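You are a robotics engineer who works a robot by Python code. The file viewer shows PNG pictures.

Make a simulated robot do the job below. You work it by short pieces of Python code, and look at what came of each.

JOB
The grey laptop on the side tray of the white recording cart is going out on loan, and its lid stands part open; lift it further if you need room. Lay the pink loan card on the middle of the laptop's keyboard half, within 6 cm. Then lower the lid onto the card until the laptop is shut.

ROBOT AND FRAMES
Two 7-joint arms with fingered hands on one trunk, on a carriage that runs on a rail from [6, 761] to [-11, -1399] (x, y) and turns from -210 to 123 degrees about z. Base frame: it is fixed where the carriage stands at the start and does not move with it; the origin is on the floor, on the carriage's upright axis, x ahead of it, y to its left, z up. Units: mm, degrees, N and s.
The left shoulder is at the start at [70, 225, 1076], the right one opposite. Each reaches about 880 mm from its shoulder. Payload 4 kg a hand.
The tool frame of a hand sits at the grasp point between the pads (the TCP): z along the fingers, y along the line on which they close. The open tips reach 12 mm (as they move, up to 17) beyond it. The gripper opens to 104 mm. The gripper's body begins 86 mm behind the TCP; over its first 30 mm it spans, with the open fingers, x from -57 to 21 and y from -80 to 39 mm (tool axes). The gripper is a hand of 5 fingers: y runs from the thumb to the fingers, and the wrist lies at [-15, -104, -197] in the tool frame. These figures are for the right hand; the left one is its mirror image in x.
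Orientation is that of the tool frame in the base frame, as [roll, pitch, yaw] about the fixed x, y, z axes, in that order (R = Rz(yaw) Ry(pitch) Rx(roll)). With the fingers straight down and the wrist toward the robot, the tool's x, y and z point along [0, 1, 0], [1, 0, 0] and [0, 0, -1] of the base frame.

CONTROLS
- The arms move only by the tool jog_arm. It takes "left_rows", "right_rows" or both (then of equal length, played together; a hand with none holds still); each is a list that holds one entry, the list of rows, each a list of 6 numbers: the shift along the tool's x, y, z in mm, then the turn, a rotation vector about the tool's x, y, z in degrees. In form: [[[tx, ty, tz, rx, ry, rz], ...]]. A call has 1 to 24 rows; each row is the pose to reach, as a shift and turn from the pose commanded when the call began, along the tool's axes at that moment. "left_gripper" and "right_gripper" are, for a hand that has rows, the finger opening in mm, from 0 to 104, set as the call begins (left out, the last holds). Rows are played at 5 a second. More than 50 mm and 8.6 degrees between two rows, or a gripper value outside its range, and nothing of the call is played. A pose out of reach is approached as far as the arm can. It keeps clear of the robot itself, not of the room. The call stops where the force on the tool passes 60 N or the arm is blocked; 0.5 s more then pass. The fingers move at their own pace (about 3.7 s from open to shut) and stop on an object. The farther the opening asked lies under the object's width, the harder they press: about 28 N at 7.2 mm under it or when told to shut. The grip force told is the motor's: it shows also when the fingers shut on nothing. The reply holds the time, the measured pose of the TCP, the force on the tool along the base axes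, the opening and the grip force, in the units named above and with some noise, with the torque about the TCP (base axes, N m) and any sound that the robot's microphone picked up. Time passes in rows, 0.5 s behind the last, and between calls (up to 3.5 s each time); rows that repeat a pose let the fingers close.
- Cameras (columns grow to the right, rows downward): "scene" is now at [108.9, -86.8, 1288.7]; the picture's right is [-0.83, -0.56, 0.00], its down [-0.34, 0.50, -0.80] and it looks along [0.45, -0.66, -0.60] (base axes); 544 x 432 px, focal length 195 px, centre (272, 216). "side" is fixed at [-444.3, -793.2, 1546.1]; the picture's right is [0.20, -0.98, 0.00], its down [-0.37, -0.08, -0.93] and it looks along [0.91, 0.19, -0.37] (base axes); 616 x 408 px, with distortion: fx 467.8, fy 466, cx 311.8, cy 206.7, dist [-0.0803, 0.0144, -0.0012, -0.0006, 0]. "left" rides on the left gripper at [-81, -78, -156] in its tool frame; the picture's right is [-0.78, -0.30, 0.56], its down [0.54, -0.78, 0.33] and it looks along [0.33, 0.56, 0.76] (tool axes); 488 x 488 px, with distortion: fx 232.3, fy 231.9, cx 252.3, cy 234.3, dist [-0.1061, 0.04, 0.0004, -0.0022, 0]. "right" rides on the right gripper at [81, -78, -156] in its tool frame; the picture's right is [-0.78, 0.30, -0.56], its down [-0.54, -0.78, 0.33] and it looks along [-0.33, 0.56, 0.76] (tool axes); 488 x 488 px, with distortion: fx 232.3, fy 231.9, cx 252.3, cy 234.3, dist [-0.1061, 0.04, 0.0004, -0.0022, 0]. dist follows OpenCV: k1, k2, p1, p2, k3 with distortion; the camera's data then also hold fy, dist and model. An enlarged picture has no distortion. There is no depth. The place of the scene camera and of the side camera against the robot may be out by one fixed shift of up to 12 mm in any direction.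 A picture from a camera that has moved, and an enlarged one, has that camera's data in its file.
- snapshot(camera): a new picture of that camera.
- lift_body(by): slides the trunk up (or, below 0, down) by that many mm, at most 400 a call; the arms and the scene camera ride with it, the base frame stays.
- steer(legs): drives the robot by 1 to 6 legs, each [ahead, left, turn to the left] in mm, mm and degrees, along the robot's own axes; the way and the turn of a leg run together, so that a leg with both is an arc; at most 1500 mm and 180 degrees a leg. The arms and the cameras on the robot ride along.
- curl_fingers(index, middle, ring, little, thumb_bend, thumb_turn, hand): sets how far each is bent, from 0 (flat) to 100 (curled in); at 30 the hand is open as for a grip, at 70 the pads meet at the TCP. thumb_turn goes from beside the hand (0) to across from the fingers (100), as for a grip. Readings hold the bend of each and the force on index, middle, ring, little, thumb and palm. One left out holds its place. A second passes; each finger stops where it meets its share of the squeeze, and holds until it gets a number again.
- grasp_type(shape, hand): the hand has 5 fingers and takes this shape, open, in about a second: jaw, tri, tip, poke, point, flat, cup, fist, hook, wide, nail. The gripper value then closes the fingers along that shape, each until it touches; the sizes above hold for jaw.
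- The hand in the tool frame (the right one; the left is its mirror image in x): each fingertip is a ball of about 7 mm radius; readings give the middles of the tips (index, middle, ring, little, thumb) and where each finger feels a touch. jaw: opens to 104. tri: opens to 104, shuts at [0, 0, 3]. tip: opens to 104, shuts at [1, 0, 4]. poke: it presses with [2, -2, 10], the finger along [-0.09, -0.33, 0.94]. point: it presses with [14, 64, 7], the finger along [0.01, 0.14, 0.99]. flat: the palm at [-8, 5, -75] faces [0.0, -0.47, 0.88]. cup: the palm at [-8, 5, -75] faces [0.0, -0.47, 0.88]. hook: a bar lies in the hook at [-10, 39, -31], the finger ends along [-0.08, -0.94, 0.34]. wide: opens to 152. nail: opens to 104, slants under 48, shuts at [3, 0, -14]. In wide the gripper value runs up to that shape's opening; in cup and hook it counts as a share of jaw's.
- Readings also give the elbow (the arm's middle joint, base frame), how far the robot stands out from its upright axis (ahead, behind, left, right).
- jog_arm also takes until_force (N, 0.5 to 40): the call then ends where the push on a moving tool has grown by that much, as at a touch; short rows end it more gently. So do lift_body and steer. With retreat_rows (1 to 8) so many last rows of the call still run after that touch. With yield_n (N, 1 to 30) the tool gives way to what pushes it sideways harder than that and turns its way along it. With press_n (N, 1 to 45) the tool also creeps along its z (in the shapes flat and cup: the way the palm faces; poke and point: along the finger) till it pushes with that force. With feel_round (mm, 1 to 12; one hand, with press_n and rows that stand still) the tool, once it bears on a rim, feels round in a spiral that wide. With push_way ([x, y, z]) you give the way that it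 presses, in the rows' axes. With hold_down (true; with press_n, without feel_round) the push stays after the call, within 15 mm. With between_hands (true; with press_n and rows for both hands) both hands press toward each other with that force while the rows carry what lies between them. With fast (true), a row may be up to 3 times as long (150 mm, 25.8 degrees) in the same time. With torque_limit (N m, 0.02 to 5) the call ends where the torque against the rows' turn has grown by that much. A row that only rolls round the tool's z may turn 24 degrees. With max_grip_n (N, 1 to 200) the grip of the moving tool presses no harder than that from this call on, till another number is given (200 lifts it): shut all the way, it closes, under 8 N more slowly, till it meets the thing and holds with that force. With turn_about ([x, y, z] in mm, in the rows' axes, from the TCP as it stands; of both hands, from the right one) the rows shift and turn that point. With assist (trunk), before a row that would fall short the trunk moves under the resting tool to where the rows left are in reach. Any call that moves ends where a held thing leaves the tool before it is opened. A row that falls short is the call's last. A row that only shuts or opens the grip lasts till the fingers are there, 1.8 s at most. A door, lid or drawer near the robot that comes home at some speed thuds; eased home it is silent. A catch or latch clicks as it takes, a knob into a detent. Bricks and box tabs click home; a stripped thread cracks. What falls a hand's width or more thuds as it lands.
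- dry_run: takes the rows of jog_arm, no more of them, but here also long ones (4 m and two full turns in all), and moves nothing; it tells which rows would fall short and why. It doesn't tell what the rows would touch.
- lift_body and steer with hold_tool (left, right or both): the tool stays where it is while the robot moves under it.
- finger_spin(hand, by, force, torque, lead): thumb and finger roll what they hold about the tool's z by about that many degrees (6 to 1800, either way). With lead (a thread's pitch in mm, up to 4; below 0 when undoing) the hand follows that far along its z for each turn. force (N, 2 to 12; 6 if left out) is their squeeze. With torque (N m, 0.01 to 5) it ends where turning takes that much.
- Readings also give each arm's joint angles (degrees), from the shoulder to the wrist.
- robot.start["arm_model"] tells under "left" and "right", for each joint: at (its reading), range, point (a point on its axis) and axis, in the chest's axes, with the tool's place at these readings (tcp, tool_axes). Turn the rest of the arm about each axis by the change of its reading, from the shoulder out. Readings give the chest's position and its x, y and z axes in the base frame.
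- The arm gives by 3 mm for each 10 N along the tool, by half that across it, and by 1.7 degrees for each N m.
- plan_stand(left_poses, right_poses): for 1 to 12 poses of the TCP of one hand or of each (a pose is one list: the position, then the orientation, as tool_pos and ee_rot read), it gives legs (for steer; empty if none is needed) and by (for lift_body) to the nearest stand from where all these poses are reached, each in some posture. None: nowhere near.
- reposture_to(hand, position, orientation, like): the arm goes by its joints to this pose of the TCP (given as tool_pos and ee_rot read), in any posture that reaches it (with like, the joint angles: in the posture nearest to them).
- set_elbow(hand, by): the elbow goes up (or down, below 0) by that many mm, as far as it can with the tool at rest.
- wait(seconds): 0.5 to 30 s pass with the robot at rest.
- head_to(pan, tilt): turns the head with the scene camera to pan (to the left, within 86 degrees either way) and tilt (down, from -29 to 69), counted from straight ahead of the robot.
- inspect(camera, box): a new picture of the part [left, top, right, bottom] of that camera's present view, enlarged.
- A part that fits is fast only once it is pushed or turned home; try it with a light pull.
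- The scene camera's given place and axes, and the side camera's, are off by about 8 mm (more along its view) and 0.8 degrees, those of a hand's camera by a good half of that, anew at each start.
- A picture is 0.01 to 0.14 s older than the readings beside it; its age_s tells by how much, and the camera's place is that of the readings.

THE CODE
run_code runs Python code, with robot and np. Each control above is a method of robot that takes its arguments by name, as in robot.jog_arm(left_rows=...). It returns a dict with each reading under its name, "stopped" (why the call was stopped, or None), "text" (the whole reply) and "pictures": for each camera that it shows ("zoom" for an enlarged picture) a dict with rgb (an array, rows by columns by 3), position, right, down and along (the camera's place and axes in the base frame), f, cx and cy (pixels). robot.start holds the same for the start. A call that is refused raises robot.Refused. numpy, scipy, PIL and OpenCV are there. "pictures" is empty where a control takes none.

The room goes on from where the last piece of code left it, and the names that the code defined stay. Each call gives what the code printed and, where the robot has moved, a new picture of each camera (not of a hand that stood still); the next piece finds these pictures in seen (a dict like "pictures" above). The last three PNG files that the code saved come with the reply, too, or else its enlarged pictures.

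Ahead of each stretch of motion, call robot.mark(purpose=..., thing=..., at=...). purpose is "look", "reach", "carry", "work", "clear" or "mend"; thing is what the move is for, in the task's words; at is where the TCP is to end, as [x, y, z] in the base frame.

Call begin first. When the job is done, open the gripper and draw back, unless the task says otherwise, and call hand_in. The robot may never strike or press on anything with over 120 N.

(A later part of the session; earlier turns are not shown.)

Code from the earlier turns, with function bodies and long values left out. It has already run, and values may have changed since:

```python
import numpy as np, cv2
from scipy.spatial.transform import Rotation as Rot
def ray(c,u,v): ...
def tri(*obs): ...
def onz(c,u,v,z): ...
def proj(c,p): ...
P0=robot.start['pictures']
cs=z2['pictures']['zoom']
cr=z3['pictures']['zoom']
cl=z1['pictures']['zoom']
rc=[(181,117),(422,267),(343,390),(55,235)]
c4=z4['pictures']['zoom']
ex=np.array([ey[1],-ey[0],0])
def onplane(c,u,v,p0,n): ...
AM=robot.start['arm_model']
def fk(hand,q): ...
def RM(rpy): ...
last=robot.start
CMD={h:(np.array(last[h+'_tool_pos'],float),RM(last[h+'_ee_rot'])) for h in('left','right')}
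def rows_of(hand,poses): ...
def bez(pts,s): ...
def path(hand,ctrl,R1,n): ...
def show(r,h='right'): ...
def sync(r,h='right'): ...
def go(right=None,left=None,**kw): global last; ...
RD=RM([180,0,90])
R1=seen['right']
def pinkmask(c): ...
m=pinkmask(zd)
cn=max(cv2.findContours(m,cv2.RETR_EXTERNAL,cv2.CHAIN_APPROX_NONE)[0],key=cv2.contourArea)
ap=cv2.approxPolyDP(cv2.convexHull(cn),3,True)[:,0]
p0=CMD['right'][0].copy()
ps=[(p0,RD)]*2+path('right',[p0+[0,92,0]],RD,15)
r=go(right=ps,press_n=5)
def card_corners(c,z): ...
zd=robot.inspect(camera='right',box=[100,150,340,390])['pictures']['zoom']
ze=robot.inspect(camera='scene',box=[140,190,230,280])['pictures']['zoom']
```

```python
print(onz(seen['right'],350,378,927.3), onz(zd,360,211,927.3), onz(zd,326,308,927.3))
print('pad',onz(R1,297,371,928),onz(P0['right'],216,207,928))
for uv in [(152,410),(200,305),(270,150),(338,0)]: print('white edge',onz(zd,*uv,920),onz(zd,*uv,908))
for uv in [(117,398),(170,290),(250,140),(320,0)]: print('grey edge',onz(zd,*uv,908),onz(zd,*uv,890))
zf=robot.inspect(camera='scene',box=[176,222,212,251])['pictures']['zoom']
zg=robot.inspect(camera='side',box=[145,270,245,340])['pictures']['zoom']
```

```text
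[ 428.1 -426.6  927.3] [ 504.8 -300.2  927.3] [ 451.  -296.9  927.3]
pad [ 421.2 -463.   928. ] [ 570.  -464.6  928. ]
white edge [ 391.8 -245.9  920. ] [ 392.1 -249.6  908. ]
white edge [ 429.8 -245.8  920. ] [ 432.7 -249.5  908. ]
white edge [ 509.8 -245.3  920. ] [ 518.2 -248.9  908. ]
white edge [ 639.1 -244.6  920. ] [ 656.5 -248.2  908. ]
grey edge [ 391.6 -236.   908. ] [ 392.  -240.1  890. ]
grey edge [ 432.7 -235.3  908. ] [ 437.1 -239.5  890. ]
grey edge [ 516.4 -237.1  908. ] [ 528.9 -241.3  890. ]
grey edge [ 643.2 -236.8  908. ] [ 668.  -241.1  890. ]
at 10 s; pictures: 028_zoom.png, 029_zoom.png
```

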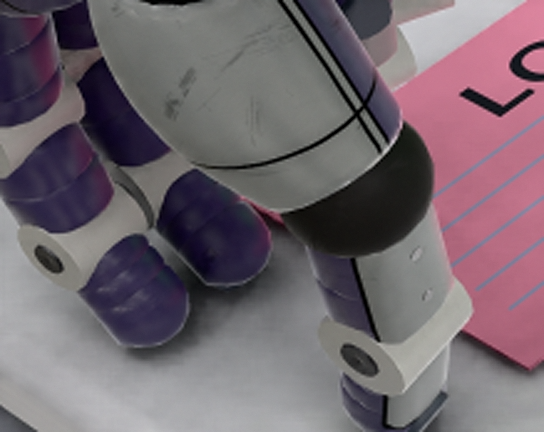

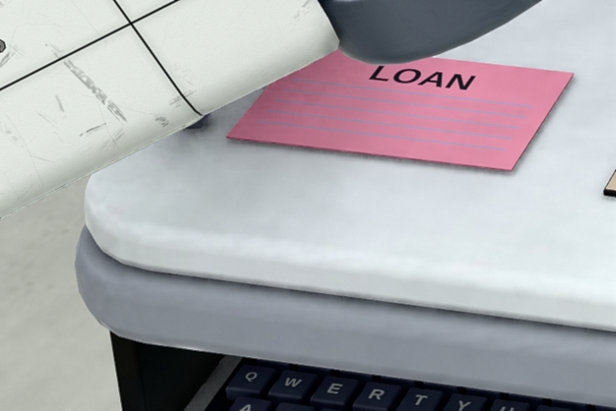

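```python
print(onz(c4,98,174,927.3),onz(zg,227,137,927.3),onz(zg,512,170,927.3))
print(onz(cs,190,346,927.3),onz(ze,398,271,927.3))
robot.mark(purpose='mend',thing='pink loan card',at=[466,-438,939])
RP=RM([180,0,81])
ps=path('right',[[466,-273,962],[466,-438,965],[466,-438,944]],RP,11)
r=go(right=ps);show(r)
zd=robot.inspect(camera='right',box=[180,210,320,350])['pictures']['zoom']
card_corners(zd,927.3)
```

```text
[ 439.6 -284.9  927.3] [ 441.  -283.5  927.3] [ 441.7 -411.8  927.3]
[ 433.5 -289.9  927.3] [ 433.7 -289.8  927.3]
stopped: None t 12.9
  right_tool_pos [464.5, -438.2, 942.6]
  right_ee_rot [179.9, 0.2, 81.0]
  right_ft_force [0.5, -0.4, -0.4]
  right_ft_torque [0.0, 0.04, -0.04]
  right_opening 37.3
  right_grip_force 0.0
  right_shape tri
  right_bend [56.0, 56.0, 95.0, 96.0, 55.0, 100.0]
  right_finger forces [0.1, 0.0, 0.1, 0.0, 0.1, 0.0]
  right_fingertips [[8.9, 25.2, 4.4], [-9.1, 25.7, 4.4], [-25.4, -6.8, -54.8], [-35.6, -8.3, -61.6], [-0.1, -26.8, 3.4]]
  right_joint angles [0.2, 79.8, 19.1, 120.1, 68.7, -81.5, 34.9]
  right_elbow [87.6, -562.8, 1023.2]
  robot x, y, heading [-2.1, -1.8, -0.1]
  chest position [-0.5, 0.7, 1076.2]
0 0 [ 502.3 -367.8  927.3]
185 86 [ 502.9 -420.4  927.3]
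114 379 [ 426.9 -420.8  927.3]
0 349 [ 426.5 -394.2  927.3]
at 13 s; pictures: scene, right, side, 031_zoom.png
```

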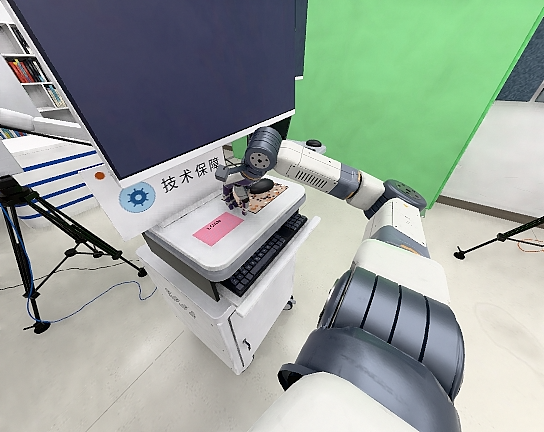

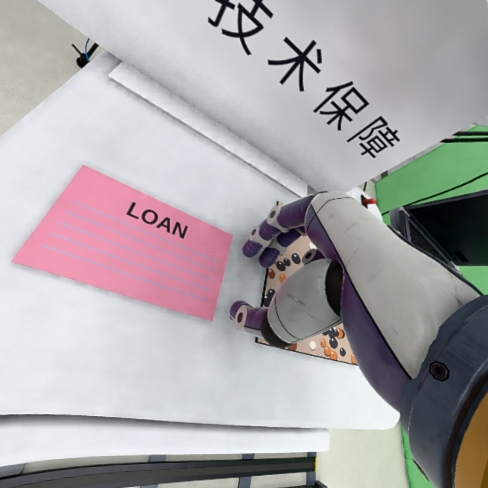

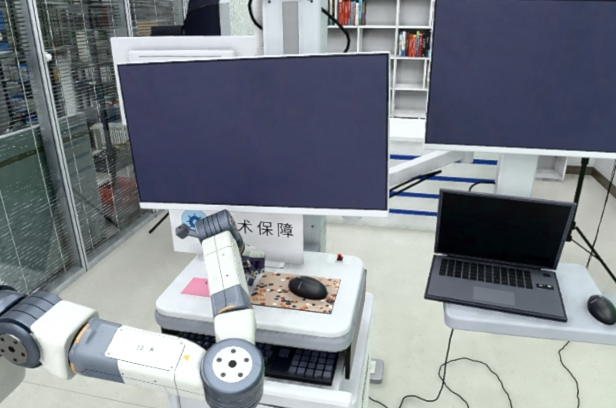

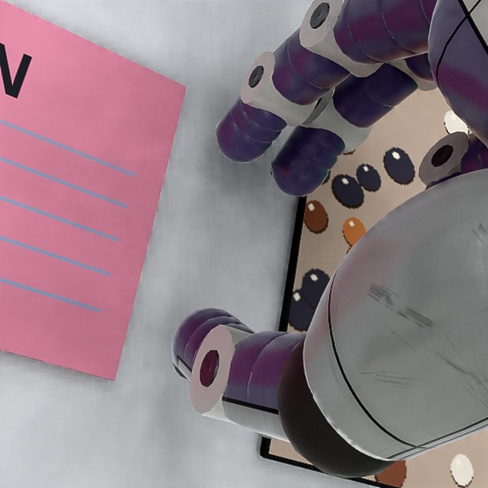

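```python
sync(last)
robot.mark(purpose='work',thing='pink loan card',at=[464.5,-338.5,937])
p0=np.array([464.5,-437.5,937.6])
ps=[([464.5,-438,940],RP),(p0+[0,0,0.6],RP),(p0,RP),(p0+[0,1,0],RP)]+[(p0+[0,d,0],RP) for d in (3,6,10,15,21,27,33,39,44,48)]
r=go(right=ps,press_n=3.5);show(r)
zd=robot.inspect(camera='right',box=[0,110,300,410])['pictures']['zoom']
card_corners(zd,927.3)
```

```text
stopped: None t 16.3
  right_tool_pos [466.6, -389.1, 935.4]
  right_ee_rot [-179.8, -0.3, 81.0]
  right_ft_force [-0.4, -1.6, 3.8]
  right_ft_torque [0.01, 0.05, 0.04]
  right_opening 36.8
  right_grip_force 0.1
  right_shape tri
  right_bend [56.0, 56.0, 95.0, 96.0, 56.0, 100.0]
  right_finger forces [0.8, 0.3, 0.0, 0.0, 3.0, 0.0]
  right_fingertips [[8.9, 25.2, 4.4], [-7.9, 25.7, 4.2], [-25.4, -6.8, -54.8], [-35.6, -8.3, -61.6], [-1.1, -26.3, 3.3]]
  right_touch [[11.2, 26.0, 11.7], [-12.3, 23.7, 11.8], None, None, [3.0, -29.7, 12.2]]
  right_joint angles [-1.8, 98.0, 8.7, 125.2, 73.1, -65.8, 50.9]
  right_elbow [89.4, -560.9, 1126.2]
  robot x, y, heading [-2.1, -1.8, -0.1]
  chest position [-1.0, 0.8, 1076.2]
49 256 [ 424.7 -254.6  927.3]
158 96 [ 500.1 -252.3  927.3]
398 204 [ 504.  -379.1  927.3]
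384 329 [ 433.6 -386.7  927.3]
372 337 [ 428.3 -381.   927.3]
at 16 s; pictures: scene, right, side, 034_zoom.png
```

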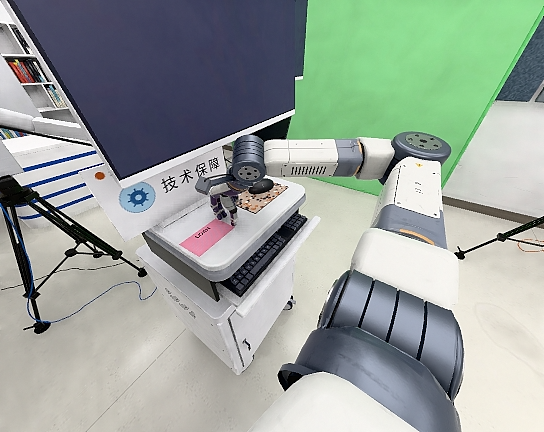

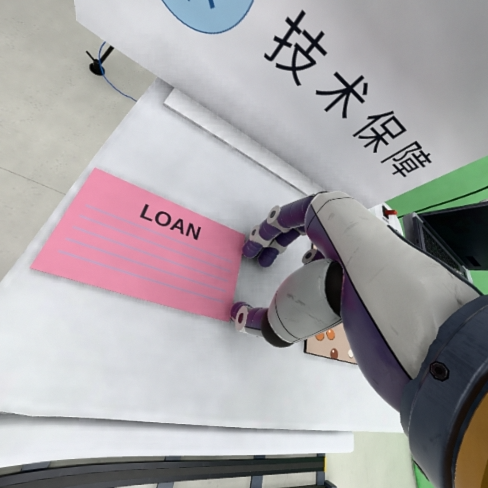

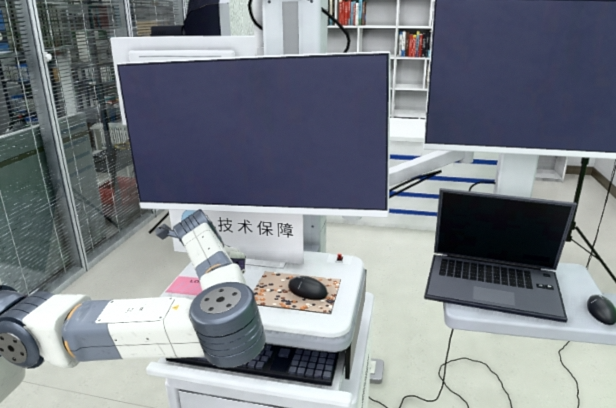

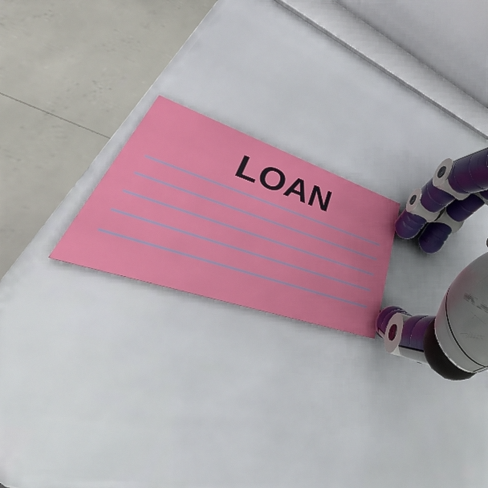

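```python
print('edge',onz(zd,110,138,924))
p0=CMD['right'][0].copy();Rc=CMD['right'][1]
ps=[(p0+[0,d,0],Rc) for d in (2,6,11,17,23,29,35,40,44,47,49)]
r=go(right=ps,press_n=3.5);show(r)
zd=robot.inspect(camera='right',box=[0,110,300,410])['pictures']['zoom']
card_corners(zd,927.3)
```

```text
edge [ 474.4 -246.9  924. ]
stopped: None t 19.0
  right_tool_pos [467.0, -339.9, 937.0]
  right_ee_rot [-179.9, -0.2, 80.9]
  right_ft_force [-0.1, -1.4, 4.1]
  right_ft_torque [-0.09, -0.11, -0.02]
  right_opening 37.1
  right_grip_force 0.1
  right_shape tri
  right_bend [56.0, 56.0, 95.0, 96.0, 55.0, 100.0]
  right_finger forces [0.0, 4.5, 0.1, 0.0, 0.0, 0.1]
  right_fingertips [[8.9, 25.2, 4.4], [-7.9, 25.7, 4.2], [-25.4, -6.8, -54.8], [-35.6, -8.3, -61.6], [0.1, -26.2, 2.5]]
  right_touch [None, [-11.7, 23.9, 11.5], None, None, None]
  right_joint angles [-14.2, 110.2, 16.8, 129.5, 72.7, -59.0, 65.2]
  right_elbow [120.5, -539.5, 1190.0]
  robot x, y, heading [-2.1, -1.8, -0.1]
  chest position [-0.9, 0.7, 1076.2]
43 259 [ 423.  -205.7  927.3]
156 98 [ 498.7 -204.3  927.3]
398 208 [ 501.4 -332.4  927.3]
400 217 [ 496.4 -335.   927.3]
384 327 [ 434.  -339.   927.3]
371 342 [ 425.4 -333.5  927.3]
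at 19 s; pictures: scene, right, side, 037_zoom.png
```

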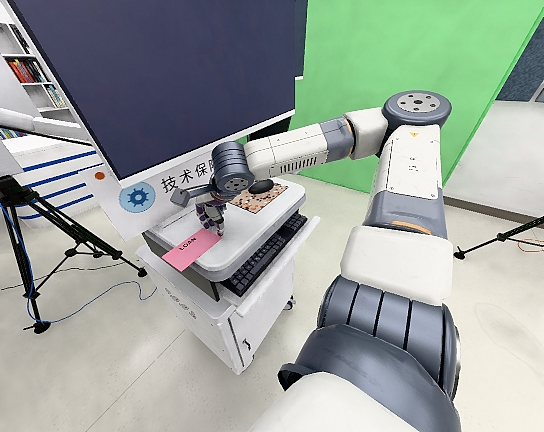

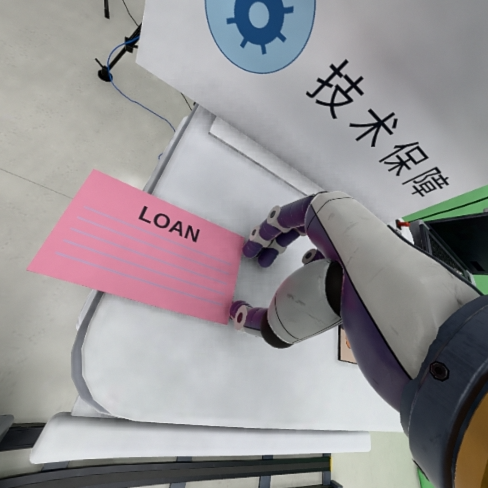

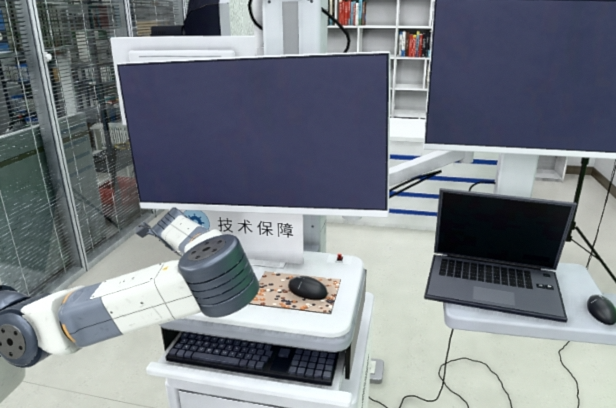

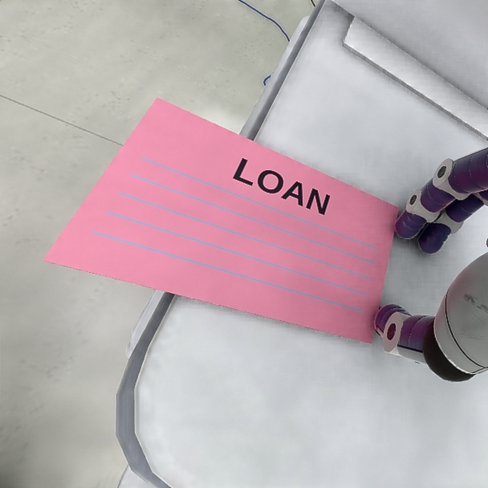

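```python
robot.mark(purpose='reach',thing='pink loan card',at=[461.3,-221,926])
RG=RM([180,0,91.2])
p0,Rc=CMD['right']
pre=[(p0+[0,-3,2],Rc),(p0+[0,-5,7],Rc)]
CMD['right']=pre[-1]
ps=pre+path('right',[p0+[0,-5,35],[461.3,-221,965],[461.3,-221,946]],RG,12)
CMD['right']=(p0,Rc)
print(robot.dry_run(right_rows=rows_of('right',ps))['text'])
r=go(right=ps,right_gripper=94);show(r)
zd=robot.inspect(camera='right',box=[170,190,350,370])['pictures']['zoom']
card_corners(zd,927.3)
ze=robot.inspect(camera='scene',box=[130,205,220,285])['pictures']['zoom']
```

```text
every row is in reach
right fingertips at the last pose, as now bent (base frame): [[485.0, -212.0, 941.0], [485.0, -229.0, 941.0], [454.0, -247.0, 1000.0], [453.0, -258.0, 1007.0], [434.0, -222.0, 942.0]]
stopped: None t 22.3
  right_tool_pos [459.4, -221.9, 944.3]
  right_ee_rot [-180.0, 0.0, 91.0]
  right_ft_force [-0.1, 0.2, -0.4]
  right_ft_torque [-0.02, 0.0, 0.01]
  right_opening 93.2
  right_grip_force 0.0
  right_shape tri
  right_bend [34.0, 34.0, 95.0, 96.0, 35.0, 98.0]
  right_finger forces [0.0, 0.0, 0.1, 0.1, 0.0, 0.0]
  right_fingertips [[9.1, 54.5, 4.1], [-8.8, 54.1, 3.8], [-25.4, -6.8, -54.8], [-35.6, -8.3, -61.6], [-0.4, -55.2, 2.8]]
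  right_joint angles [-26.8, 129.7, 31.3, 134.4, 74.5, -51.2, 80.0]
  right_elbow [185.3, -479.3, 1269.0]
  robot x, y, heading [-2.1, -1.8, -0.1]
  chest position [-0.5, 0.7, 1076.2]
193 113 [ 503.  -205.4  927.3]
334 211 [ 503.5 -278.5  927.3]
258 320 [ 447.4 -257.7  927.3]
220 359 [ 429.7 -247.9  927.3]
203 364 [ 425.8 -242.5  927.3]
106 310 [ 426.4 -205.4  927.3]
at 22 s; pictures: scene, right, side, 041_zoom.png, 042_zoom.png
```

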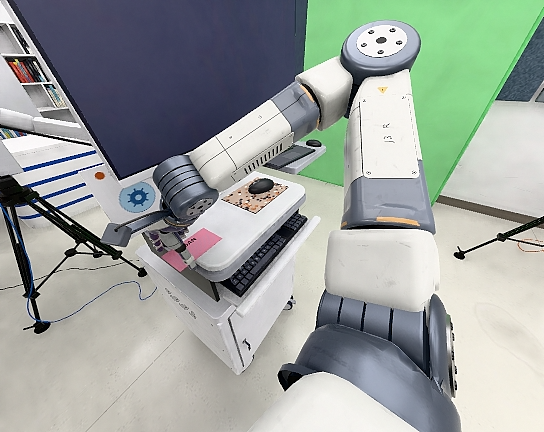

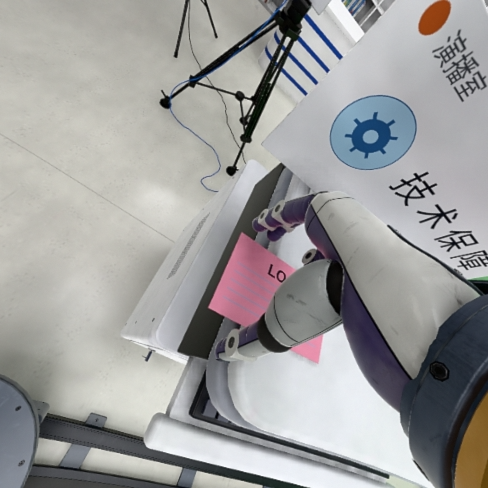

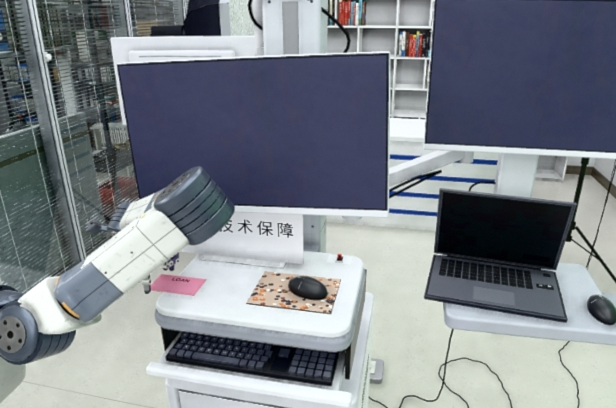

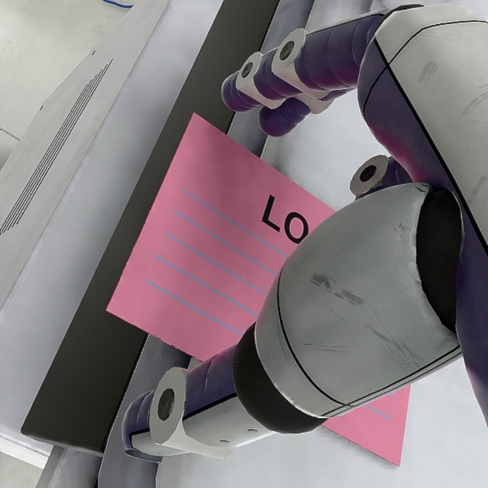

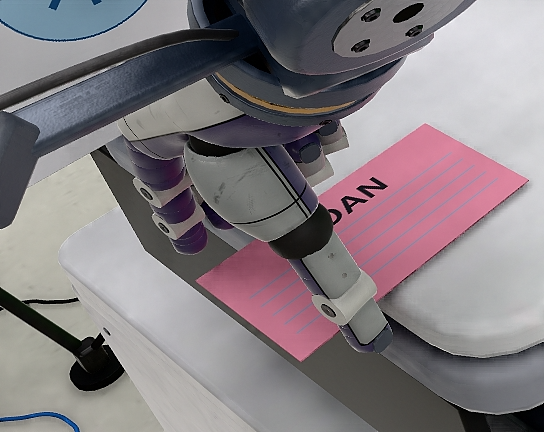

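```python
sync(last)
p,R=CMD['right']
for i in (0,1,4):
    w=p+R@np.array(last['right_fingertips'][i]);print(i,w,proj(zd,w),proj(ze,w))
for nm,a,b in [('idx tip',(239,94),(190,236)),('DIP',(250,70),(165,222)),('PIP',(290,50),(145,193)),('th IP',(167,402),(330,309)),('th tip',(150,425),(366,328)),('card FL',(106,310),(301,361)),('card BL',(193,113),(196,279))]:
    w,e=tri((zd,*a),(ze,*b));print(nm,w,R.T@(w-p),e)
print(onz(zd,400,466,927.3))
zf=robot.inspect(camera='right',box=[240,185,330,260])['pictures']['zoom']
zg=robot.inspect(camera='right',box=[205,305,285,375])['pictures']['zoom']
zh=robot.inspect(camera='side',box=[130,235,215,305])['pictures']['zoom']
```

```text
0 [ 513.7 -211.9  940.2] [235.   88.4] [207.1 234.2]
1 [ 513.6 -229.8  940.5] [271.9 115.3] [243.2 210.2]
4 [ 404.2 -223.3  941.5] [149.  413.5] [386.2 325.3]
idx tip [ 488.7 -199.6  967.6] [ 21.8  29.6 -23.3] [2.2, 2.2]
DIP [ 482.2 -191.8  986.1] [ 29.6  23.3 -41.8] [2.1, 2.1]
PIP [ 464.9 -185.1 1017. ] [ 36.7   6.2 -72.7] [2.1, 2.1]
th IP [ 402.1 -206.6  974.1] [ 16.3 -57.  -29.8] [3.0, 3.0]
th tip [ 399.5 -215.1  955.1] [  7.9 -59.8 -10.8] [2.4, 2.4]
card FL [ 423.1 -198.   937.1] [ 24.6 -35.8   7.2] [3.6, 3.6]
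card BL [ 488.4 -195.4  946.2] [26.  29.4 -1.9] [3.1, 3.1]
[ 426.8 -334.7  927.3]
at 22 s; pictures: 044_zoom.png, 045_zoom.png, 046_zoom.png
```

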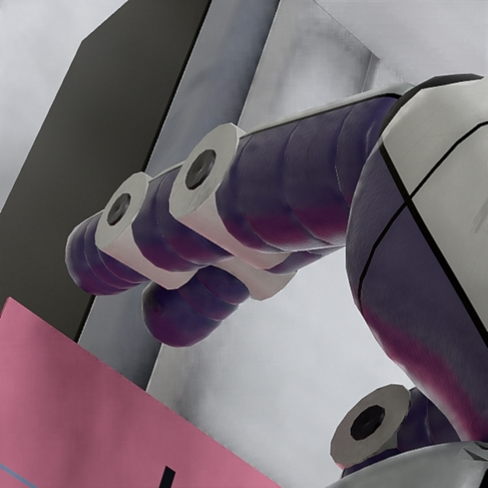

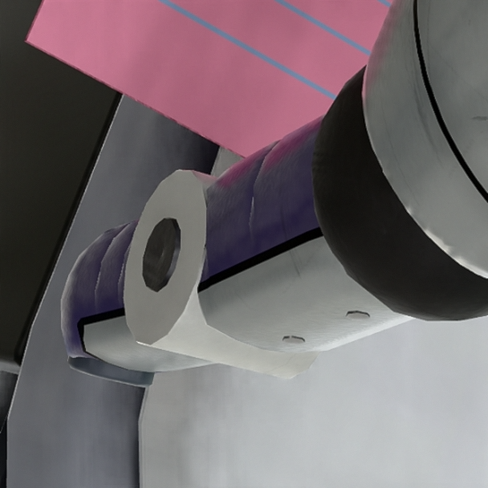

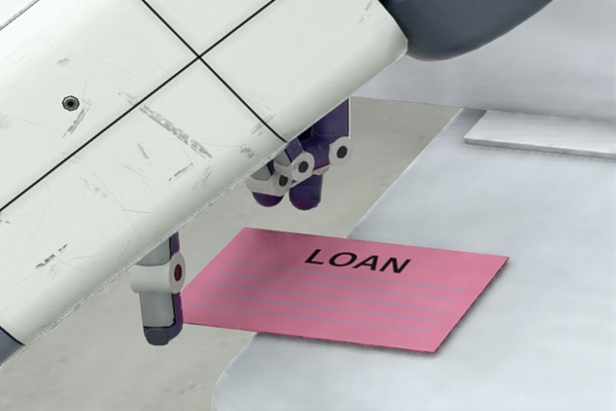

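```python
for nm,c,uv,xx in [('DIP',zf,(119,209),18),('PIP',zf,(201,169),19),('tip',zf,(100,260),9),('thIP',zg,(160,255),10),('thtip',zg,(118,300),0)]:
    w=onplane(c,*uv,p+R[:,0]*xx,R[:,0]);print(nm,R.T@(w-p))
for nm,c,uv,xx in [('DIP',ze,(165+17,222-2),18),('PIP',ze,(145+17,193-2),19),('thIP',ze,(330+19,309-2),10)]:
    w=onplane(c,*uv,p+R[:,0]*xx,R[:,0]);print(nm,R.T@(w-p))
```

```text
DIP [ 18.   44.3 -19.6]
PIP [ 19.   38.7 -42.7]
tip [ 9.  49.7  0.1]
thIP [ 10.  -55.9 -23.9]
thtip [ -0.  -58.    1.1]
DIP [ 18.   47.  -16.8]
PIP [ 19.   49.9 -33.3]
thIP [ 10.  -53.1 -17.7]
at 22 s; pictures: none, as the robot has not moved
```

```python
RG=RM([180,0,90.2])
ps=path('right',[[465.3,-221.5,942],[465.3,-221.5,924.5]],RG,6)
r=go(right=ps);show(r)
zd=robot.inspect(camera='right',box=[170,190,350,370])['pictures']['zoom']
card_corners(zd,927.3)
if not r['stopped'] and max(r['right_finger forces'])<0.6:
    r=go(right=[CMD['right']]*9,right_gripper=68,max_grip_n=5);show(r)
zd=robot.inspect(camera='right',box=[170,190,350,370])['pictures']['zoom']
card_corners(zd,927.3)
zh=robot.inspect(camera='side',box=[130,235,215,305])['pictures']['zoom']
```

```text
stopped: None t 23.9
  right_tool_pos [467.2, -220.8, 924.0]
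  right_ee_rot [180.0, 0.1, 90.4]
  right_ft_force [0.3, 0.1, -0.2]
  right_ft_torque [0.0, 0.01, 0.01]
  right_opening 93.2
  right_grip_force 0.0
  right_shape tri
  right_bend [34.0, 34.0, 95.0, 96.0, 35.0, 98.0]
  right_finger forces [0.1, 0.0, 0.1, 0.0, 0.1, 0.0]
  right_fingertips [[9.1, 54.5, 4.1], [-8.8, 54.1, 3.8], [-25.4, -6.8, -54.8], [-35.6, -8.3, -61.6], [-0.4, -55.2, 2.8]]
  right_joint angles [-30.8, 130.7, 30.9, 133.8, 69.6, -50.1, 84.0]
  right_elbow [201.2, -478.0, 1262.8]
  robot x, y, heading [-2.1, -1.8, -0.1]
  chest position [-0.5, 0.5, 1076.2]
220 109 [ 502.6 -205.5  927.3]
350 202 [ 502.  -267.4  927.3]
239 341 [ 437.5 -238.2  927.3]
217 362 [ 429.3 -233.1  927.3]
193 371 [ 424.3 -226.7  927.3]
128 331 [ 425.8 -204.5  927.3]
215 111 [ 500.7 -204.1  927.3]
stopped: None t 26.4
  right_tool_pos [466.9, -220.8, 923.9]
  right_ee_rot [180.0, 0.1, 90.4]
  right_ft_force [1.3, -0.6, 0.5]
  right_mean force [0.15, 0.06, -0.07]
  right_ft_torque [-0.02, -0.02, 0.0]
  right_opening 68.2
  right_grip_force 0.5
  right_shape tri
  right_bend [42.0, 44.0, 96.0, 97.0, 44.0, 99.0]
  right_finger forces [1.0, 0.1, 0.0, 0.0, 0.9, 0.0]
  right_fingertips [[9.1, 43.2, 4.5], [-9.6, 41.1, 3.4], [-23.5, -7.1, -57.4], [-36.1, -7.6, -63.0], [0.6, -42.1, 2.8]]
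  right_touch [[8.5, 39.0, -3.8], None, None, None, [-0.2, -37.0, -3.1]]
  right_joint angles [-30.8, 130.7, 30.9, 133.9, 69.5, -50.2, 84.0]
  right_elbow [201.2, -478.0, 1262.8]
  robot x, y, heading [-2.1, -1.8, -0.1]
  chest position [-0.5, 0.6, 1076.2]
223 102 [ 505.4 -205.6  927.3]
349 191 [ 505.7 -265.8  927.3]
356 201 [ 503.7 -270.   927.3]
260 331 [ 442.9 -244.2  927.3]
243 348 [ 436.  -240.   927.3]
202 362 [ 427.2 -228.4  927.3]
135 324 [ 428.  -205.5  927.3]
at 26 s; pictures: scene, right, side, 048_zoom.png, 050_zoom.png, 051_zoom.png
```

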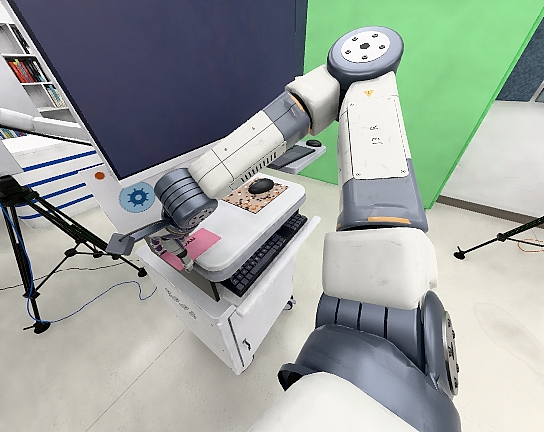

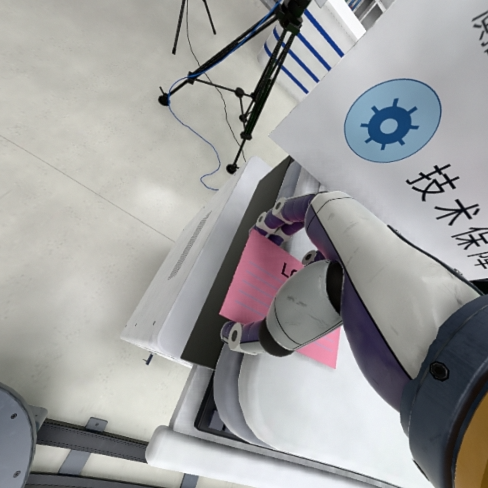

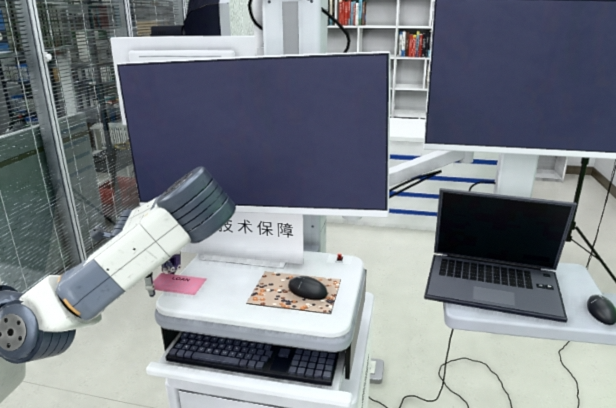

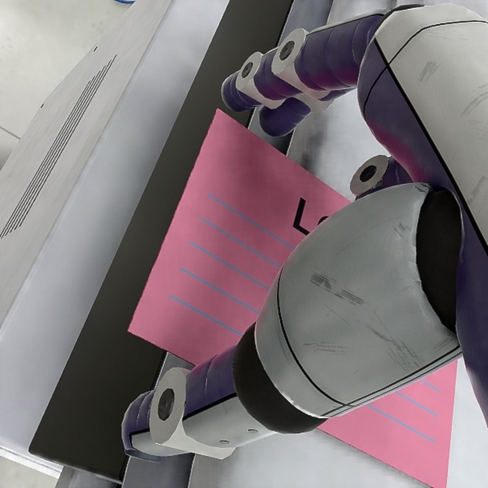

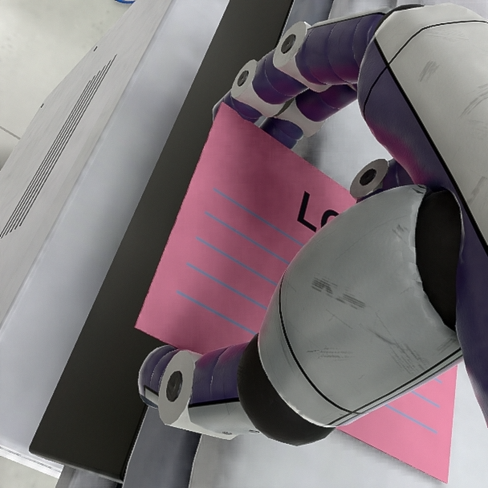

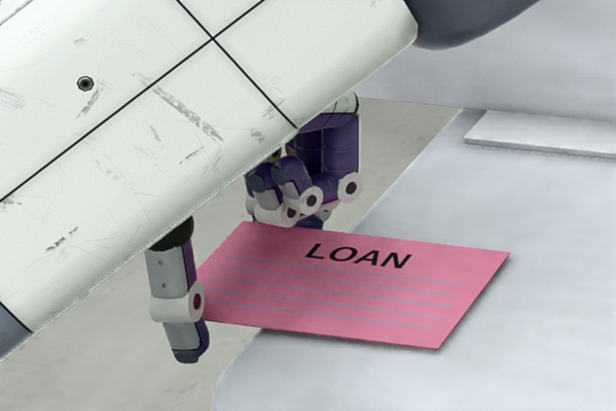

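```python
r=go(right=[CMD['right']]*4,right_gripper=58,max_grip_n=5);show(r)
zd=robot.inspect(camera='right',box=[170,190,350,370])['pictures']['zoom']
card_corners(zd,927.3)
zh=robot.inspect(camera='side',box=[130,235,215,305])['pictures']['zoom']
```

```text
stopped: None t 27.5
  right_tool_pos [466.9, -220.8, 923.9]
  right_ee_rot [180.0, 0.1, 90.4]
  right_ft_force [1.2, -0.3, 0.5]
  right_mean force [-0.01, -0.07, 0.27]
  right_ft_torque [0.02, -0.03, 0.02]
  right_opening 65.4
  right_grip_force 5.2
  right_shape tri
  right_bend [43.0, 46.0, 100.0, 100.0, 45.0, 99.0]
  right_finger forces [3.9, 0.5, 0.0, 0.0, 4.5, 0.0]
  right_fingertips [[8.2, 41.7, 3.8], [-8.6, 37.5, 3.7], [-25.1, -5.3, -63.0], [-35.7, -5.4, -68.2], [0.1, -41.0, 3.2]]
  right_touch [[8.8, 40.0, -5.1], [-9.2, 39.6, -6.8], None, None, [0.9, -35.5, -5.0]]
  right_joint angles [-30.8, 130.7, 30.9, 133.9, 69.5, -50.2, 84.0]
  right_elbow [201.2, -478.0, 1262.8]
  robot x, y, heading [-2.1, -1.8, -0.1]
  chest position [-0.5, 0.6, 1076.2]
222 101 [ 505.5 -205.1  927.3]
353 183 [ 509.8 -266.9  927.3]
346 205 [ 499.6 -265.8  927.3]
260 327 [ 444.  -243.8  927.3]
242 344 [ 436.9 -239.4  927.3]
202 356 [ 428.7 -227.8  927.3]
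133 325 [ 427.5 -205.1  927.3]
at 28 s; pictures: scene, side, 054_zoom.png, 055_zoom.png
```

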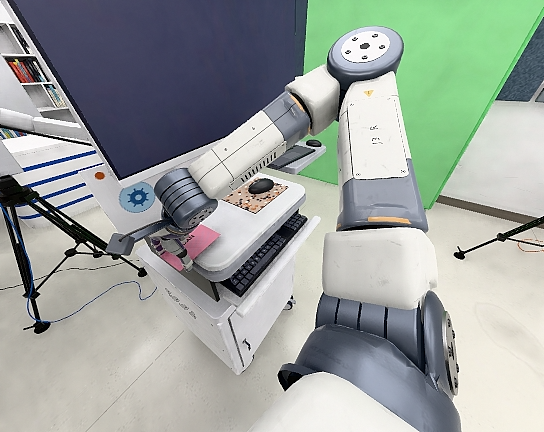

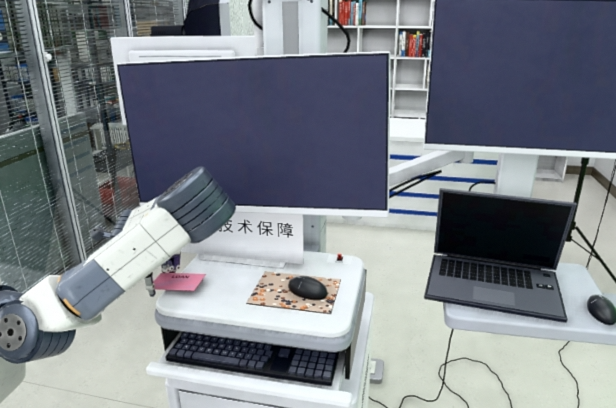

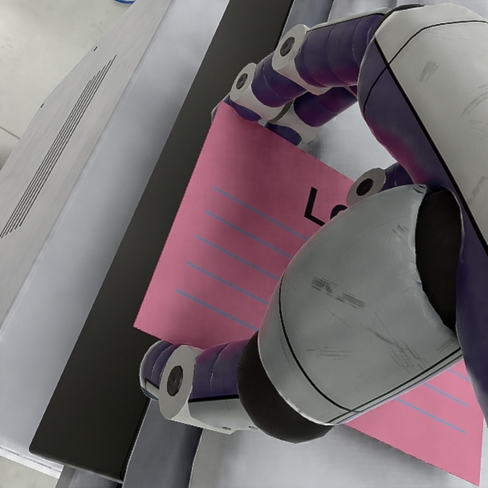

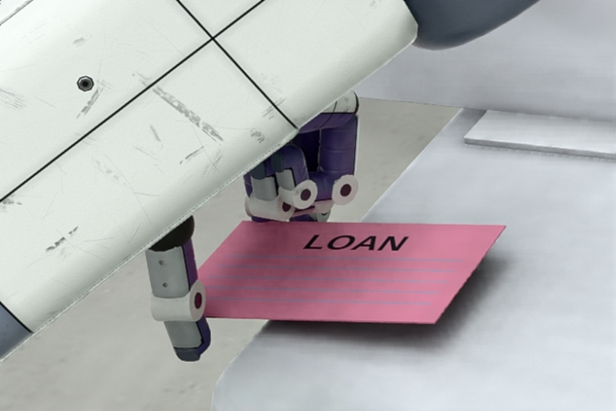

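```python
robot.mark(purpose='carry',thing='pink loan card',at=[690,-1002,915])
RC=RM([180,0,84])
ps=path('right',[[465,-221,975],[440,-250,1000],[420,-345,1000]],RC,13)
print(robot.dry_run(right_rows=rows_of('right',ps))['text'])
r=go(right=ps);show(r)
zh=robot.inspect(camera='scene',box=[190,150,300,250])['pictures']['zoom']
print(robot.plan_stand(right_poses=[[695,-1002,915,180,0,82],[735,-1056,1130,180,0,82],[600,-1040,930,180,0,82]]))
```

```text
every row is in reach
right fingertips at the last pose, as now bent (base frame): [[464.0, -341.0, 996.0], [458.0, -358.0, 996.0], [413.0, -369.0, 1063.0], [412.0, -380.0, 1068.0], [380.0, -341.0, 997.0]]
stopped: None t 30.4
  right_tool_pos [421.4, -343.8, 998.2]
  right_ee_rot [-179.8, -0.1, 84.4]
  right_ft_force [-0.3, -0.5, -0.1]
  right_ft_torque [0.02, -0.02, 0.02]
  right_opening 65.1
  right_grip_force 5.5
  right_shape tri
  right_bend [43.0, 46.0, 100.0, 100.0, 46.0, 99.0]
  right_finger forces [4.1, 0.5, 0.1, 0.0, 4.6, 0.0]
  right_fingertips [[8.2, 41.7, 3.8], [-8.6, 37.5, 3.7], [-25.0, -4.3, -63.7], [-35.8, -6.4, -69.1], [0.0, -40.9, 2.9]]
  right_touch [[8.6, 39.8, -4.9], [-8.8, 39.6, -7.1], None, None, [-0.1, -36.0, -5.1]]
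  right_joint angles [6.3, 98.2, 15.9, 133.1, 82.7, -76.6, 52.0]
  right_elbow [82.3, -559.2, 1133.3]
  robot x, y, heading [-2.1, -1.8, -0.1]
  chest position [0.5, -1.4, 1077.4]
{'stopped': None, 'text': 'legs: [[-5.4, -682.6, 0.0], [0.0, 0.0, 15.0]]\nby: 200.0', 'legs': [[-5.4, -682.6, 0.0], [0.0, 0.0, 15.0]], 'by': 200.0, 'pictures': {}}
at 30 s; pictures: scene, right, side, 059_zoom.png
```

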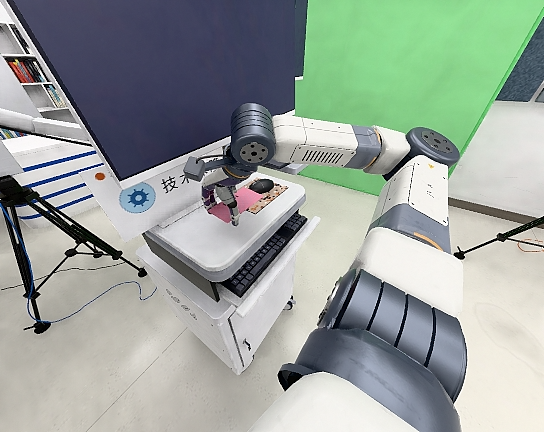

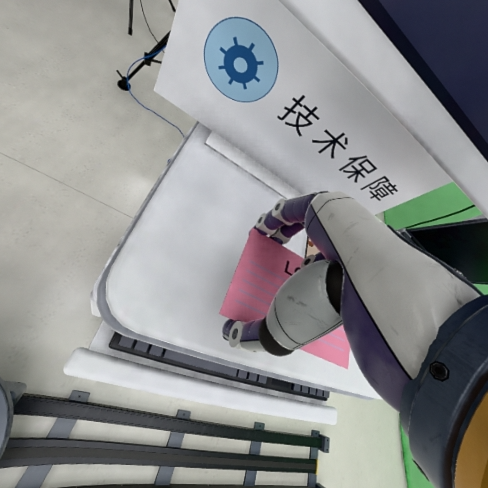

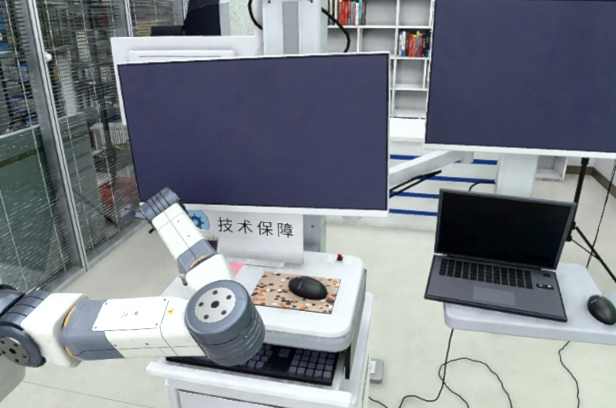

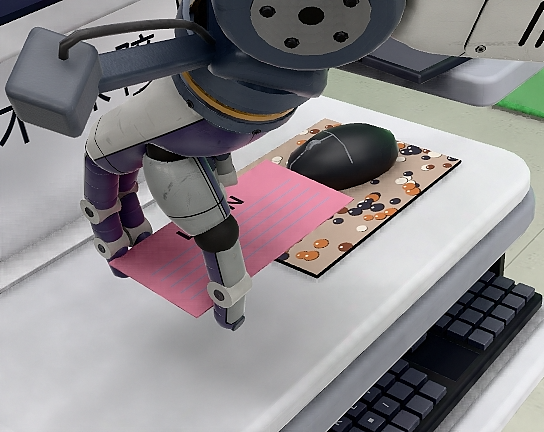

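```python
from scipy.optimize import least_squares
def ik(hand,p,R,chest,q0):
    m=AM[hand];lo,hi=np.array(m['range']).T
    def f(q):
        t,Rr,_=fk(hand,q)
        return np.r_[t+chest-p,300*Rot.from_matrix(R.T@Rr).as_rotvec(),0.03*(q-q0)]
    s=least_squares(f,np.clip(q0,lo+3.1,hi-3.1),bounds=(lo+3,hi-3));return s.x,np.linalg.norm(s.fun[:6]),fk(hand,s.x)[2]+chest
Z=np.array([0,0,1.])
def RL(th,roll=0):
    t=np.radians(th);z=np.sin(t)*ex-np.cos(t)*Z;y=np.cos(t)*ex+np.sin(t)*Z
    return np.c_[np.cross(y,z),y,z]@Rot.from_euler('y',roll,degrees=True).as_matrix()
print('green foot',onz(P0['scene'],430,207,0),onz(P0['scene'],320,183,0),'tripod',onz(P0['scene'],460,255,0))
q=np.array(last['right_joint angles'])
for p,th in [([695,-1002,915],0),([735,-1056,1130],30),([650,-1045,1060],40),([560,-1035,900],50)]:
    q,e,pts=ik('right',np.array(p),RL(th),np.array([-5,-640,1076]),q);print(q,round(e,1),pts[3],pts[5])
r=robot.steer(legs=[[-5,-640,0]]);last=r;show(r);sync(r);sync(r,'left')
```

```text
green foot [ -363.  -2685.8     0. ] [  942.7 -2527.6     0. ] tripod [ -597.5 -1953.2     0. ]
[-56.9 138.4  38.2  76.4  97.4 -39.5  40.5] 0.0 [  293.4 -1081.5  1206.2] [  589.5 -1002.7  1112.2]
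[-41.1 131.8  40.6  77.   78.1 -31.   48. ] 0.0 [  231.8 -1109.9  1243.9] [  545.7 -1045.2  1248.6]
[-45.8 108.2  49.4 108.4  30.4 -40.6  77.6] 0.0 [  160.6 -1183.2  1150.9] [  443.2 -1031.8  1144. ]
[-63.   96.2  35.3 124.6 -29.9 -53.  118.5] 0.0 [  115.5 -1201.7  1083.4] [  341.8 -1020.2   946.9]
stopped: None t 33.8
  right_tool_pos [418.1, -980.0, 999.3]
  right_ee_rot [-179.9, -0.1, 84.9]
  right_ft_force [0.3, -0.1, -0.4]
  right_ft_torque [-0.01, 0.01, -0.03]
  right_opening 65.1
  right_grip_force 4.6
  right_shape tri
  right_bend [43.0, 46.0, 100.0, 100.0, 46.0, 99.0]
  right_finger forces [4.1, 0.5, 0.0, 0.0, 4.7, 0.0]
  right_fingertips [[8.2, 41.7, 3.8], [-8.6, 37.5, 3.7], [-25.0, -4.3, -63.7], [-35.8, -6.4, -69.1], [0.0, -40.9, 2.9]]
  right_touch [[9.0, 39.5, -5.2], [-9.0, 39.7, -7.3], None, None, [0.4, -36.2, -4.8]]
  right_joint angles [6.2, 98.4, 15.9, 132.9, 82.8, -76.6, 52.0]
  right_elbow [83.1, -1197.5, 1132.9]
  robot x, y, heading [-6.1, -635.6, 0.3]
  chest position [-5.1, -638.3, 1077.6]
at 34 s; pictures: scene, right, left, side
```

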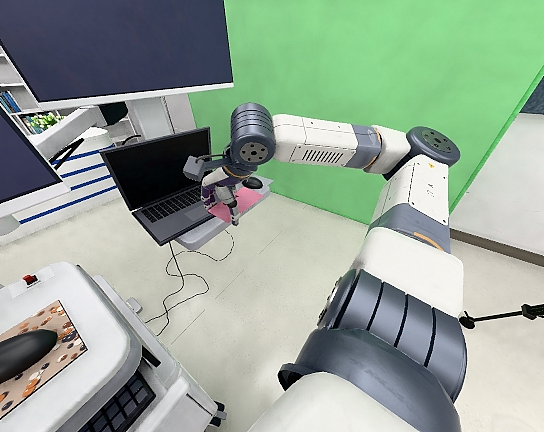

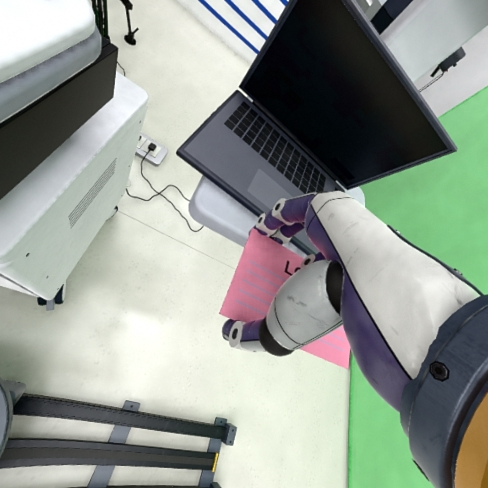

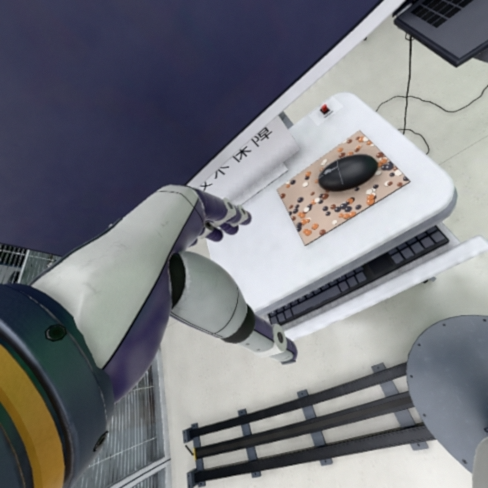

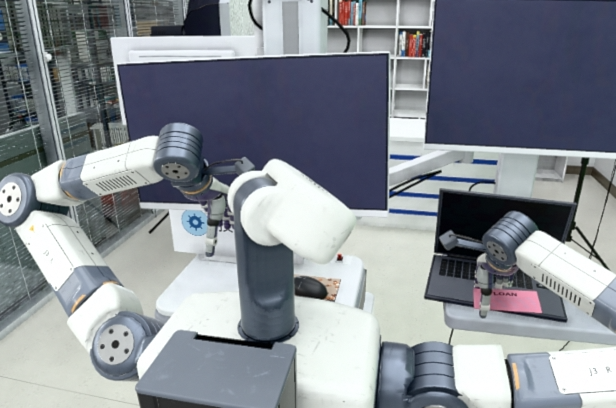

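```python
S2=seen['scene'];R2=seen['right']
y1=robot.inspect(camera='scene',box=[85,115,250,250])['pictures']['zoom']
y2=robot.inspect(camera='right',box=[165,0,465,300])['pictures']['zoom']
y3=robot.inspect(camera='right',box=[165,60,275,170])['pictures']['zoom']
m,e=tri((S2,41,109),(P0['side'],425,150));print('mon2 LL',m,e,onz(S2,233,86,m[2]),onz(P0['side'],612,157,m[2]))
```

```text
mon2 LL [ 854.4 -845.4 1211.9] [2.7, 2.7] [ 1037.8 -1689.   1211.9] [  891.9 -1355.   1211.9]
at 34 s; pictures: 064_zoom.png, 065_zoom.png, 066_zoom.png
```

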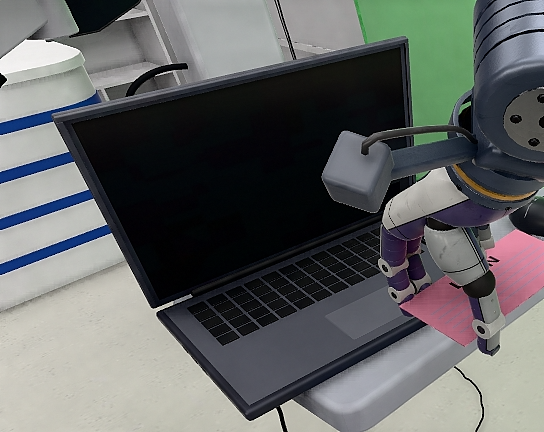

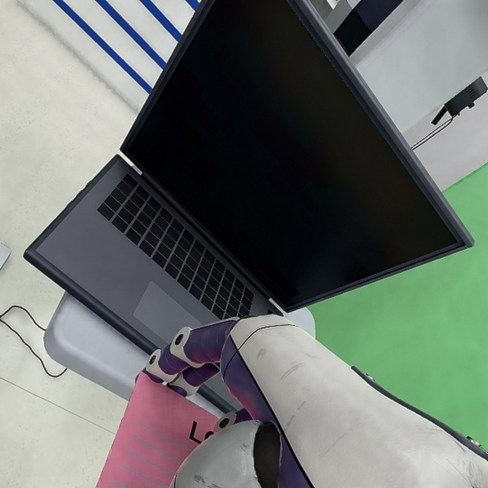

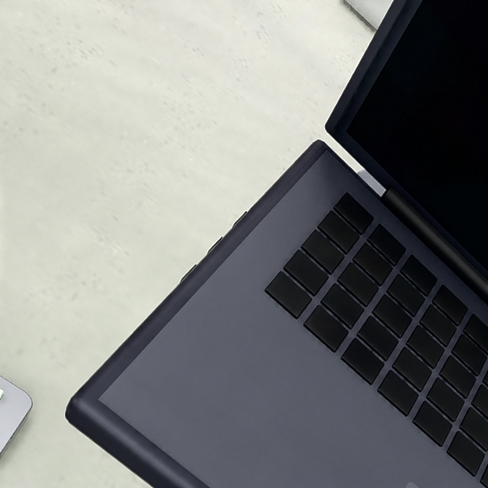

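```python
print('key FL',tri((y3,264,290),(y1,222,346),(cl,174,233)))
print('key BL',tri((y3,346,192),(y1,186,308),(cl,181,198)))
print('pad BL',tri((y2,151,281),(y1,324,317),(cl,253,260)))
print('pad FL',tri((y2,133,314),(y1,353,340),(cl,251,287)))
print('key BR',tri((y2,254,293),(cl,381,226)))
print('FL',tri((y3,68,405),(y1,247,411),(cl,143,279)))
print('BL',tri((y3,320,140),(y1,157,311),(cl,163,190)))
print('lid TR',tri((y2,473,243),(y1,407,38),(cl,488,76)))
print('lid TL',tri((y1,54,117),(cl,176,44)))
print('lid BL',tri((y3,327,131),(y1,152,307),(cl,164,184)))
print('lid BR',tri((y2,287,312),(cl,441,225)))
for zz in (895,900,905):
    print(zz,onz(y3,68,405,zz),onz(y3,320,140,zz),onz(y2,151,281,zz),onz(y2,254,293,zz))
y4=robot.inspect(camera='right',box=[200,210,370,380])['pictures']['zoom']
y5=robot.inspect(camera='side',box=[455,265,555,330])['pictures']['zoom']
card_corners(y4,1004)
```

```text
key FL (array([ 704. , -909.7,  894.7]), [5.4, 5.1, 7.2])
key BL (array([ 812.9, -924.8,  887.8]), [4.4, 4.1, 7.2])
pad BL (array([ 651.6, -995.6,  900.8]), [4.7, 5.8, 5.3])
pad FL (array([ 591.3, -986.6,  902.5]), [4.2, 5.5, 4.2])
key BR (array([  754.6, -1157.4,   908.2]), [4.5, 4.5])
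FL (array([ 585.4, -870. ,  900.3]), [6.1, 4.3, 4.9])
BL (array([ 835.1, -903.1,  886.6]), [4.1, 3.5, 6.8])
lid TR (array([  731.3, -1231.6,  1121. ]), [5.4, 3.5, 5.5])
lid TL (array([ 820. , -897.9, 1106.1]), [3.6, 3.6])
lid BL (array([ 847.4, -904.1,  887.3]), [5.3, 4.1, 8.7])
lid BR (array([  771.7, -1230.9,   908.4]), [4.5, 4.5])
895 [ 585.  -874.5  895. ] [ 813.4 -905.   895. ] [  654.3 -1001.2   895. ] [  767.6 -1166.1   895. ]
900 [ 580.5 -874.8  900. ] [ 804.5 -904.8  900. ] [ 648.4 -999.1  900. ] [  759.6 -1160.8   900. ]
905 [ 575.9 -875.2  905. ] [ 795.6 -904.5  905. ] [ 642.6 -997.   905. ] [  751.5 -1155.5   905. ]
149 50 [ 458.5 -966.4 1004. ]
288 136 [  457.1 -1028.9  1004. ]
278 157 [  447.2 -1025.5  1004. ]
181 296 [ 390.4 -996.8 1004. ]
162 310 [ 384.9 -991.5 1004. ]
129 317 [ 380.1 -981.8 1004. ]
57 284 [ 381.3 -959.1 1004. ]
at 34 s; pictures: 067_zoom.png, 068_zoom.png
```

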